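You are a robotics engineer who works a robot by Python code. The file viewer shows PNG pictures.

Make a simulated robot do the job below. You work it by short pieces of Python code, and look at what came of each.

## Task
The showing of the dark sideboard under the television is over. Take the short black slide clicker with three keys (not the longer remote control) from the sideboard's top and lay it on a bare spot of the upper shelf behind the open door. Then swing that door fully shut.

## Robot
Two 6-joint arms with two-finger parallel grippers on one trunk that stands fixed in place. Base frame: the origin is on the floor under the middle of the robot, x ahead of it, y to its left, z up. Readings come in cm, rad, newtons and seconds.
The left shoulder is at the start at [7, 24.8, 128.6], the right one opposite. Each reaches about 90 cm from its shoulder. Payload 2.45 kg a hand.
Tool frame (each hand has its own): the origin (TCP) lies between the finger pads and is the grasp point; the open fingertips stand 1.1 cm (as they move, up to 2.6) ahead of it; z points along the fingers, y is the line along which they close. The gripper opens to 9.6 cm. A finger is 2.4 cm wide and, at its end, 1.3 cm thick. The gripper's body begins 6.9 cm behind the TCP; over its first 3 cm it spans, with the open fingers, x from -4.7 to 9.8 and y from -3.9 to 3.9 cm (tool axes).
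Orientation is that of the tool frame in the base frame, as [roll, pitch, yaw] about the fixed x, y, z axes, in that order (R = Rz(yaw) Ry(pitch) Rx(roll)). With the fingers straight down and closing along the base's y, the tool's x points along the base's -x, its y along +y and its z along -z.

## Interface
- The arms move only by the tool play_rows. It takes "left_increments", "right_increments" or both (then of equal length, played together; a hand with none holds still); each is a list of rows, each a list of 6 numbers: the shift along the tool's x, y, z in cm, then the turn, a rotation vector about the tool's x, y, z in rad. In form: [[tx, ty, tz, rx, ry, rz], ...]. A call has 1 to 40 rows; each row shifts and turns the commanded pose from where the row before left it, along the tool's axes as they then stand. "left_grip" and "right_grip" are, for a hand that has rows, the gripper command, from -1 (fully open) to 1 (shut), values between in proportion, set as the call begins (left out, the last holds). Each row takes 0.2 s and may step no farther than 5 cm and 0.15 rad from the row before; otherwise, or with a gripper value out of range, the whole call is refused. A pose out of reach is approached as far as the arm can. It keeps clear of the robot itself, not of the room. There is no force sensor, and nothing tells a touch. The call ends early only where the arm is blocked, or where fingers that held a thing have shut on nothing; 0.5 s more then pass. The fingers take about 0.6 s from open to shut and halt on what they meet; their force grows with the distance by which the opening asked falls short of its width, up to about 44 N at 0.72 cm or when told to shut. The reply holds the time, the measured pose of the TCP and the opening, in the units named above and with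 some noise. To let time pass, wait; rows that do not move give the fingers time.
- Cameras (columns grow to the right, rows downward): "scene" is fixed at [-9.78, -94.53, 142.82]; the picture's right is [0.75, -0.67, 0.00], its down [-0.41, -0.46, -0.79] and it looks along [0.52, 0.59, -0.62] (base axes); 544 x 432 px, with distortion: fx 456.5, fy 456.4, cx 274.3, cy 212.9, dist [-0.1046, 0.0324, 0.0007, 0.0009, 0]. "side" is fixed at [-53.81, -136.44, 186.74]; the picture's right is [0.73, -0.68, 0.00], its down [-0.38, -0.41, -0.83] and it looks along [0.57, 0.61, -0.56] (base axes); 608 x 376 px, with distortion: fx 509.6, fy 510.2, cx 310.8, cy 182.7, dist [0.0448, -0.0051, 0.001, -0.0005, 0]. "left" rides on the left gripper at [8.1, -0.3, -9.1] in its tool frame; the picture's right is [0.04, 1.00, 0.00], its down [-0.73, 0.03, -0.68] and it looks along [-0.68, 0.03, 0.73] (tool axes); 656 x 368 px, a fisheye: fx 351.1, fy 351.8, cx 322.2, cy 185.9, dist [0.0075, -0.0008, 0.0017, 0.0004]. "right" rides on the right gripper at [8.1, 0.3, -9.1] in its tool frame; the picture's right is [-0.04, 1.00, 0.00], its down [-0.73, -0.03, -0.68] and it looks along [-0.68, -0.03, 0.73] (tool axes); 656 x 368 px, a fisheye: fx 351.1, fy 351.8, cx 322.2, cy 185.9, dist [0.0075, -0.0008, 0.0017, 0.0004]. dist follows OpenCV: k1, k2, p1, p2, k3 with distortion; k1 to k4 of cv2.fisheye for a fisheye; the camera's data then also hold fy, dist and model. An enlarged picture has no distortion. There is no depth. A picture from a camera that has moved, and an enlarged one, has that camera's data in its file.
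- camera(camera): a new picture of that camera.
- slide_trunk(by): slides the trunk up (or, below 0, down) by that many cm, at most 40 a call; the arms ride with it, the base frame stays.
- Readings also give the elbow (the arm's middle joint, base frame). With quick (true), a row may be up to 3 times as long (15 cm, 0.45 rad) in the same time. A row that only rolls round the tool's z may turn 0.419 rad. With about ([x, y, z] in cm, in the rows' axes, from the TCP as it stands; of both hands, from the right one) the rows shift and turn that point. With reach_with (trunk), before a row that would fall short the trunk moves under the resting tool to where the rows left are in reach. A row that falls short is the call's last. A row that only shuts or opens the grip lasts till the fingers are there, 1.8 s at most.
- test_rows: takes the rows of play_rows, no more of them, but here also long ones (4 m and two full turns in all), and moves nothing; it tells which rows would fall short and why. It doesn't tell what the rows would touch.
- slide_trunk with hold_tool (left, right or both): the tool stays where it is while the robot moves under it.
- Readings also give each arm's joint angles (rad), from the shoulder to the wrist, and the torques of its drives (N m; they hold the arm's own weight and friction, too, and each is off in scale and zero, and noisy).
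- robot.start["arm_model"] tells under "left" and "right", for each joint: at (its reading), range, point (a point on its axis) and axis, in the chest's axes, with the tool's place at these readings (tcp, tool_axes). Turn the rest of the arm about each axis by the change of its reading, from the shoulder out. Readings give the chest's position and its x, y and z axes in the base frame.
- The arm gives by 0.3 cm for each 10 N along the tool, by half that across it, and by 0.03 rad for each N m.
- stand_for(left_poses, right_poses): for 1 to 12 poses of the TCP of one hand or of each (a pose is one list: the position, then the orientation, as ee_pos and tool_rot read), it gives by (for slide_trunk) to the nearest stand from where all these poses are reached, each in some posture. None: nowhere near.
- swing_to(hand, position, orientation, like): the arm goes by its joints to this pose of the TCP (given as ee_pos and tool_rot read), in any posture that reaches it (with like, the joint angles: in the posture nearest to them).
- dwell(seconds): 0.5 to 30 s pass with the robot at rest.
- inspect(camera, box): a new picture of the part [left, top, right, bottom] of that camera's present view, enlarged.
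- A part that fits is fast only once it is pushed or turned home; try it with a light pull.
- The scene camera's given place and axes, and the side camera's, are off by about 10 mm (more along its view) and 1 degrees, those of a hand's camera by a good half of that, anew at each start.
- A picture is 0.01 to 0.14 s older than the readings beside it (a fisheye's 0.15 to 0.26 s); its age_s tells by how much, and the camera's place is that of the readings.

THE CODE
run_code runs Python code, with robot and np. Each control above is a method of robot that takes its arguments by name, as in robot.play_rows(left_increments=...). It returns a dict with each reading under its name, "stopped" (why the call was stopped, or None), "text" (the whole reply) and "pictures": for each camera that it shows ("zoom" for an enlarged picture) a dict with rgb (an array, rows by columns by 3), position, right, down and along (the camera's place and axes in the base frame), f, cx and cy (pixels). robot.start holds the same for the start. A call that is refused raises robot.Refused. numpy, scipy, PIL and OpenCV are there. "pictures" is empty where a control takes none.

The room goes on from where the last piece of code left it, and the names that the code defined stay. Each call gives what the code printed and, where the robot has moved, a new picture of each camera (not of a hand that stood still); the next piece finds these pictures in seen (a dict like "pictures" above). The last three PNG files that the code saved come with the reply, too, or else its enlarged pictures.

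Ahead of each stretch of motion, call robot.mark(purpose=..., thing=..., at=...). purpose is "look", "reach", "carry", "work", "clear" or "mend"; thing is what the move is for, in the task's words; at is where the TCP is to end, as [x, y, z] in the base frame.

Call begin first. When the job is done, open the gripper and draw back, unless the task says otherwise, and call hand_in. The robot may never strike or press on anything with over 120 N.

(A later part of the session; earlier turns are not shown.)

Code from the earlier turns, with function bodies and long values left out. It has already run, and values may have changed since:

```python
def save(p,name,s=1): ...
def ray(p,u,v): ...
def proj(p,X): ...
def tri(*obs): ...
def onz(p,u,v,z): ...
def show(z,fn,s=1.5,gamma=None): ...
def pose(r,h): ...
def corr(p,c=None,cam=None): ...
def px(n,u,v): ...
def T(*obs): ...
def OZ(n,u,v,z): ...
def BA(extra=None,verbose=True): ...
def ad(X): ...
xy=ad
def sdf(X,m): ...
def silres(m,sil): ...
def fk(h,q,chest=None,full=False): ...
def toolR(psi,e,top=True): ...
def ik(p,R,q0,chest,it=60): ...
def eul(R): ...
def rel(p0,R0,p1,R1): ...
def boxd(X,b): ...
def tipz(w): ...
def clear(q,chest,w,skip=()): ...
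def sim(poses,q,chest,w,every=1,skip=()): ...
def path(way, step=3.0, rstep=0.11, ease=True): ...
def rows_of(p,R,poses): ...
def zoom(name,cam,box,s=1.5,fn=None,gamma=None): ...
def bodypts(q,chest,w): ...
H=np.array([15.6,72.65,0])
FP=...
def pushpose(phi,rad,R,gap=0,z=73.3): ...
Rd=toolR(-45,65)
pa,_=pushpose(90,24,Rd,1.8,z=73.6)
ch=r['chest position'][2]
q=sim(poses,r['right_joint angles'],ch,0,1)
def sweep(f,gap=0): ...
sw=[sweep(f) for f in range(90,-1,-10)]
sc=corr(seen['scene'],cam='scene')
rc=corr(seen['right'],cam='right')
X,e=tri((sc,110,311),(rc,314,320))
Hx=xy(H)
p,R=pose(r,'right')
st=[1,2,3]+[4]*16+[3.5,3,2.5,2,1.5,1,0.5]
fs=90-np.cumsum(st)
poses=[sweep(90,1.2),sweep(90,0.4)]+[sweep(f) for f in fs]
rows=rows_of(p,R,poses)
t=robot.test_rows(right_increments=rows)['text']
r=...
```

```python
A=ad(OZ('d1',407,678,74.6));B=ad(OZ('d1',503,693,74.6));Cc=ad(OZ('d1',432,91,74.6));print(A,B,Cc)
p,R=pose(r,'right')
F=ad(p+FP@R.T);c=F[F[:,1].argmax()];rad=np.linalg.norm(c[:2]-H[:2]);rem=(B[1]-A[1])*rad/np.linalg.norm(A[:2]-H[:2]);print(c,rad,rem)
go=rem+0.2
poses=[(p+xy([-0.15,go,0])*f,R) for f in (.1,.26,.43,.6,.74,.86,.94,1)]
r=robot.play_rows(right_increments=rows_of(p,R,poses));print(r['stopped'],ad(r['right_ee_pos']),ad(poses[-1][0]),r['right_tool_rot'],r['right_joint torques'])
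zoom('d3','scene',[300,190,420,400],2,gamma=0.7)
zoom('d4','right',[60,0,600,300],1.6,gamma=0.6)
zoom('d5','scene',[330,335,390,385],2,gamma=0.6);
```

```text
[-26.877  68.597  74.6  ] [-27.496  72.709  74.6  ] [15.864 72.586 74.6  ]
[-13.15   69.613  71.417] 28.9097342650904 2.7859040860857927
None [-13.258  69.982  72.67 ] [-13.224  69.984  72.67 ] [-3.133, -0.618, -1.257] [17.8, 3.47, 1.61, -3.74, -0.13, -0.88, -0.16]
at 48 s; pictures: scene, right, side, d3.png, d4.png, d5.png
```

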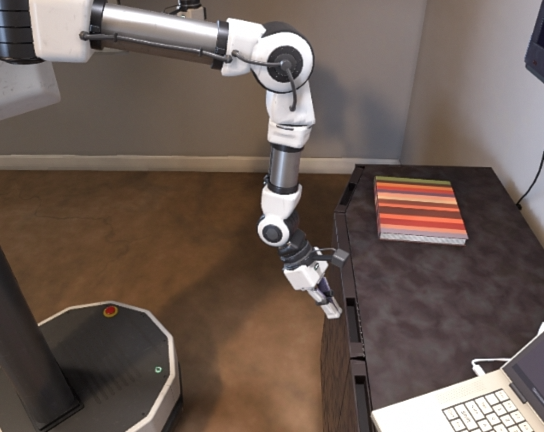

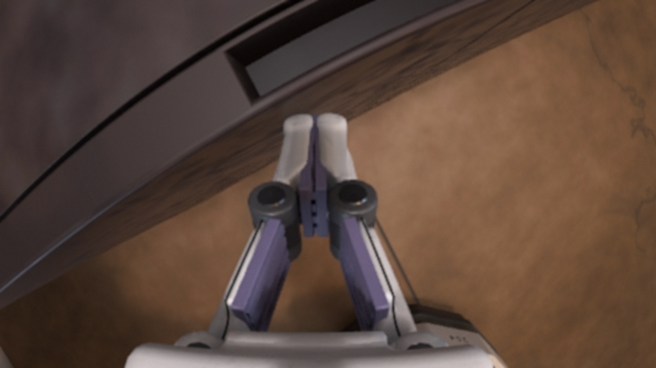

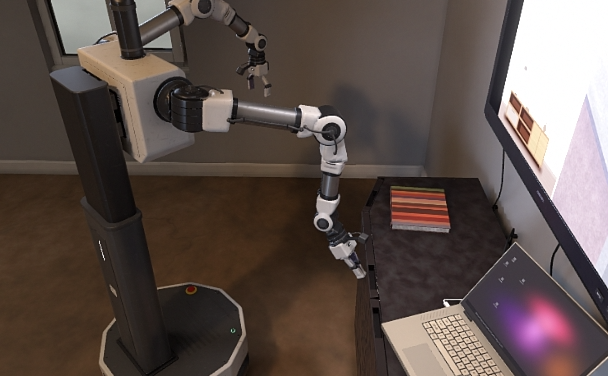

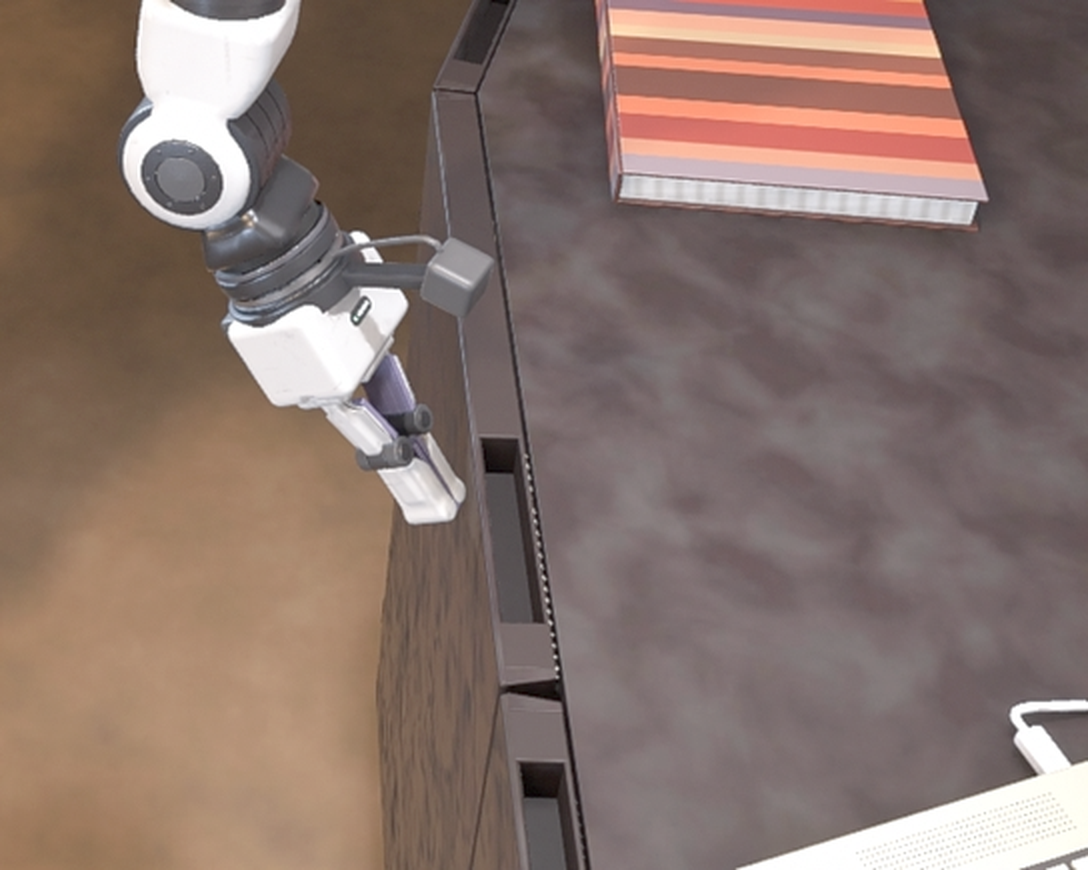

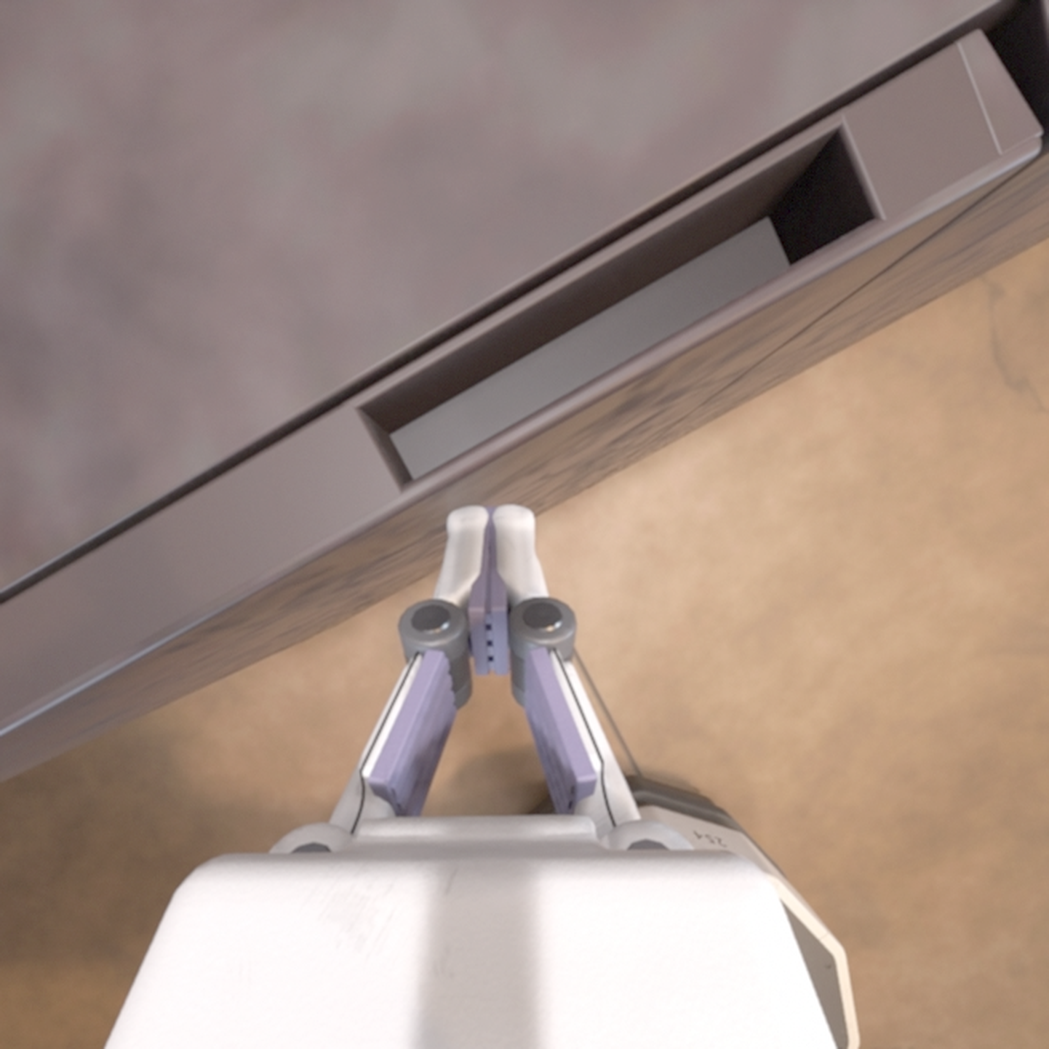

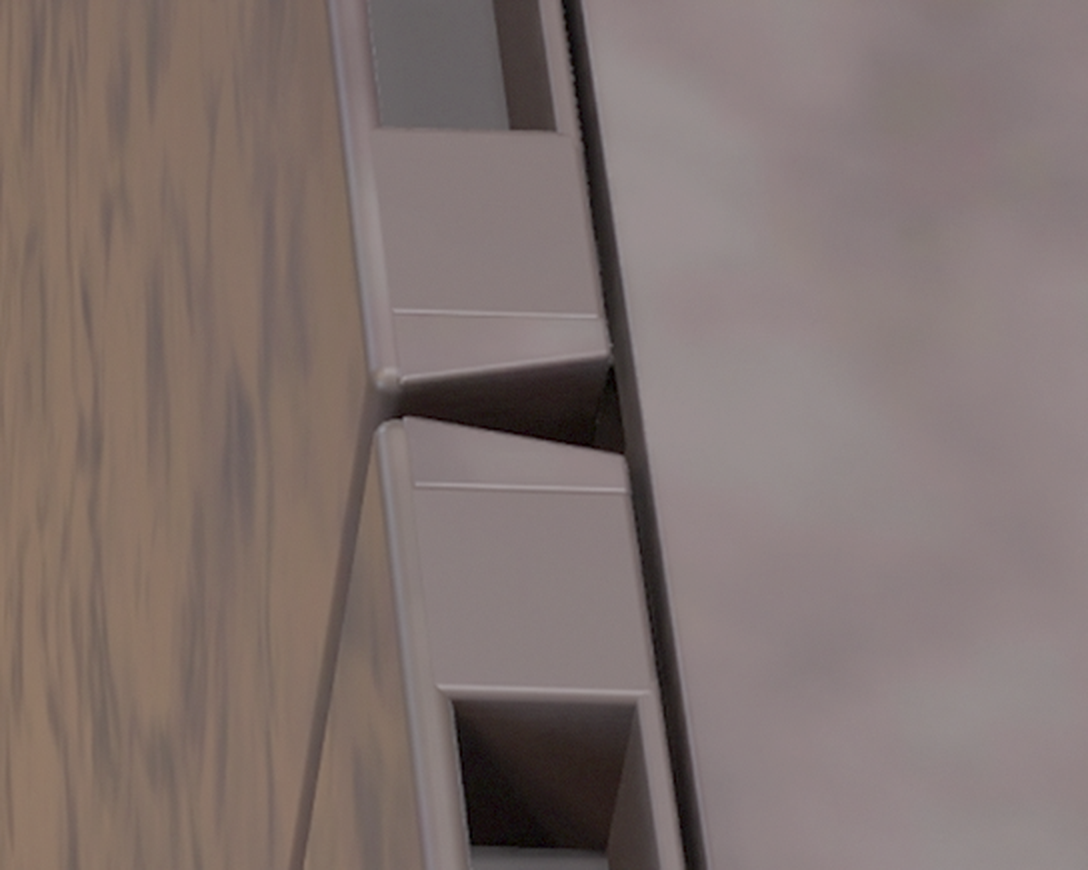

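```python
p,R=pose(r,'right')
dv=xy([2,-14,11]);pe=p+dv
robot.mark(purpose='clear',thing='door',at=[float(v) for v in pe])
r=robot.play_rows(right_increments=rows_of(p,R,[(p+dv*f,R) for f in (.1,.24)]))
r=robot.play_rows(right_increments=rows_of(p+dv*.24,R,[(p+dv*f,R) for f in (.4,.6,.8,.93,1)]),right_grip=-1)
print(r['text'])
zoom('e1','scene',[330,335,390,385],2,gamma=0.6)
zoom('e2','side',[330,0,608,376],2,gamma=0.8);
```

```text
t: 50.4
left_ee_pos: [68.11, 24.75, 100.61]
left_tool_rot: [3.139, -0.001, 3.141]
left_gripper_width: 9.59
left_joint angles: [1.977, 0.0, 0.0, 1.161, -0.002, -0.813, 0.003]
left_joint torques: [16.02, 0.36, 0.27, -4.6, 0.08, -0.04, -0.39]
left_elbow: [42.88, 24.78, 140.52]
right_ee_pos: [31.81, -47.14, 83.46]
right_tool_rot: [-3.138, -0.625, -1.253]
right_gripper_width: 9.56
right_joint angles: [1.655, 0.545, 0.0, 2.227, -2.674, -1.145, 0.379]
right_joint torques: [14.93, 1.09, 1.53, -0.06, 0.1, -0.77, -0.15]
right_elbow: [39.42, -44.19, 128.25]
right joints allow a turn about the tool's z of: [2.618, -3.316]
trunk travel left (down, up): [-77.0, 7.0]
chest position: [0.6, -0.07, 128.4]
chest axes: [[1.0, 0.0, -0.0043], [0.0, 1.0, 0.0008], [0.0043, -0.0008, 1.0]]
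at 50 s; pictures: scene, right, side, e1.png, e2.png
```

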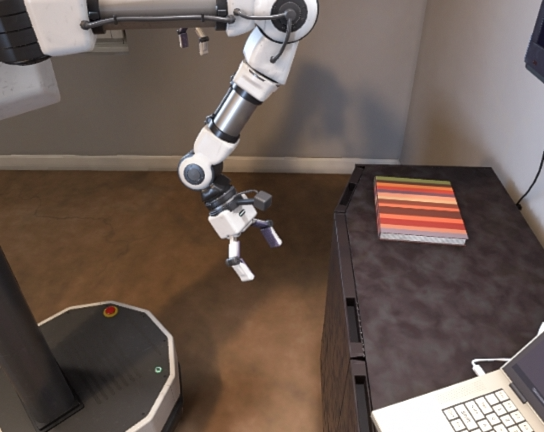

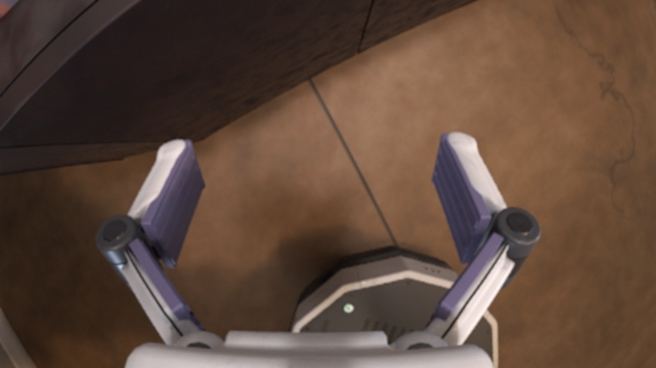

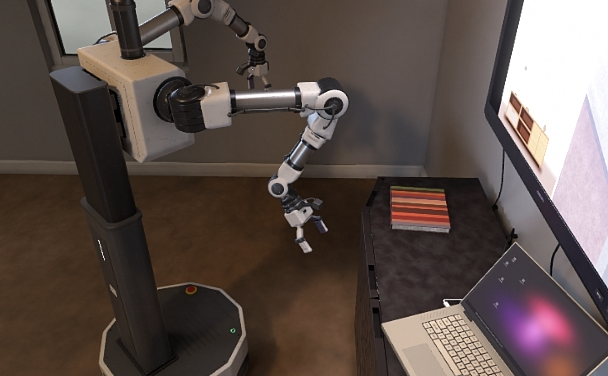

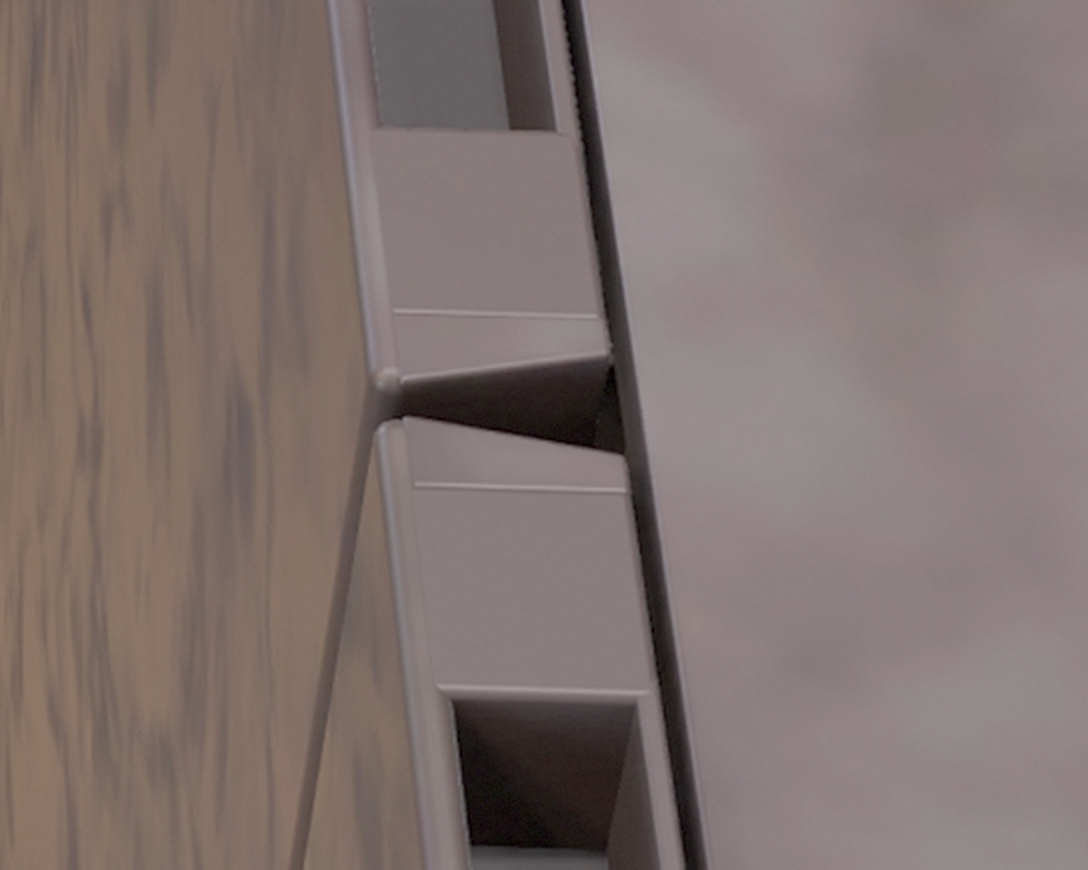

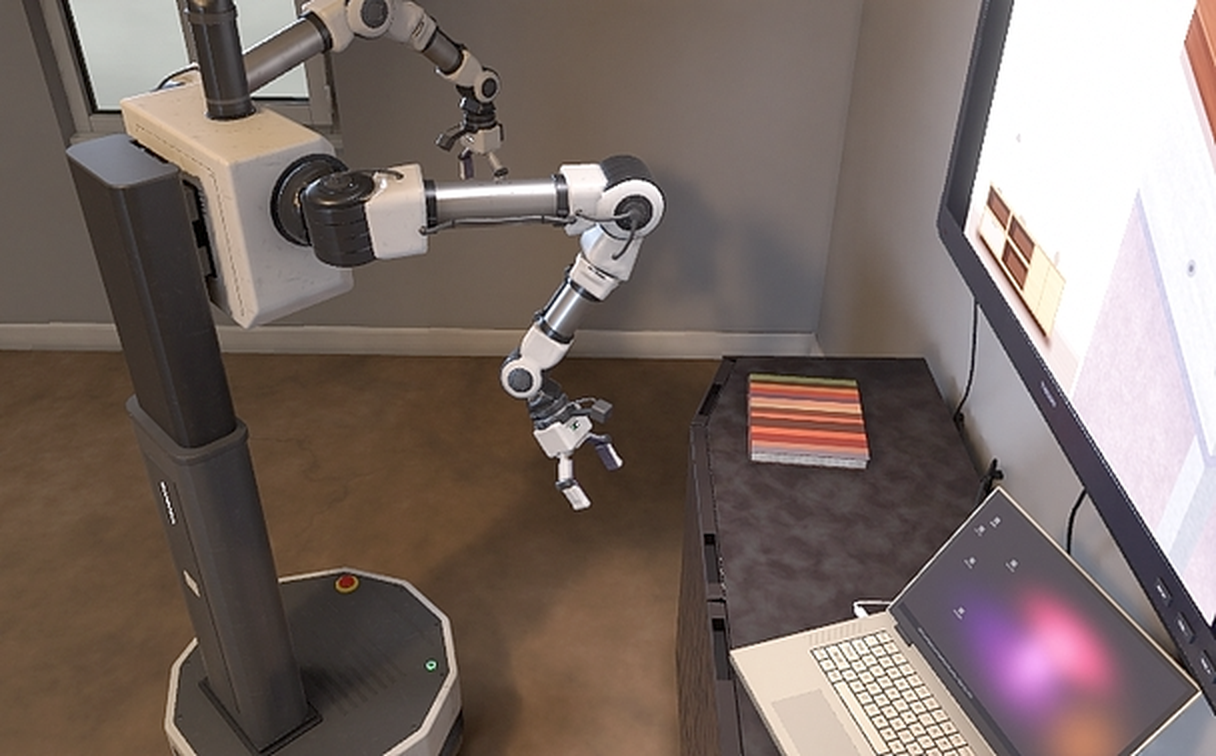

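Request:
hand_in()

```text
Handed in.
```

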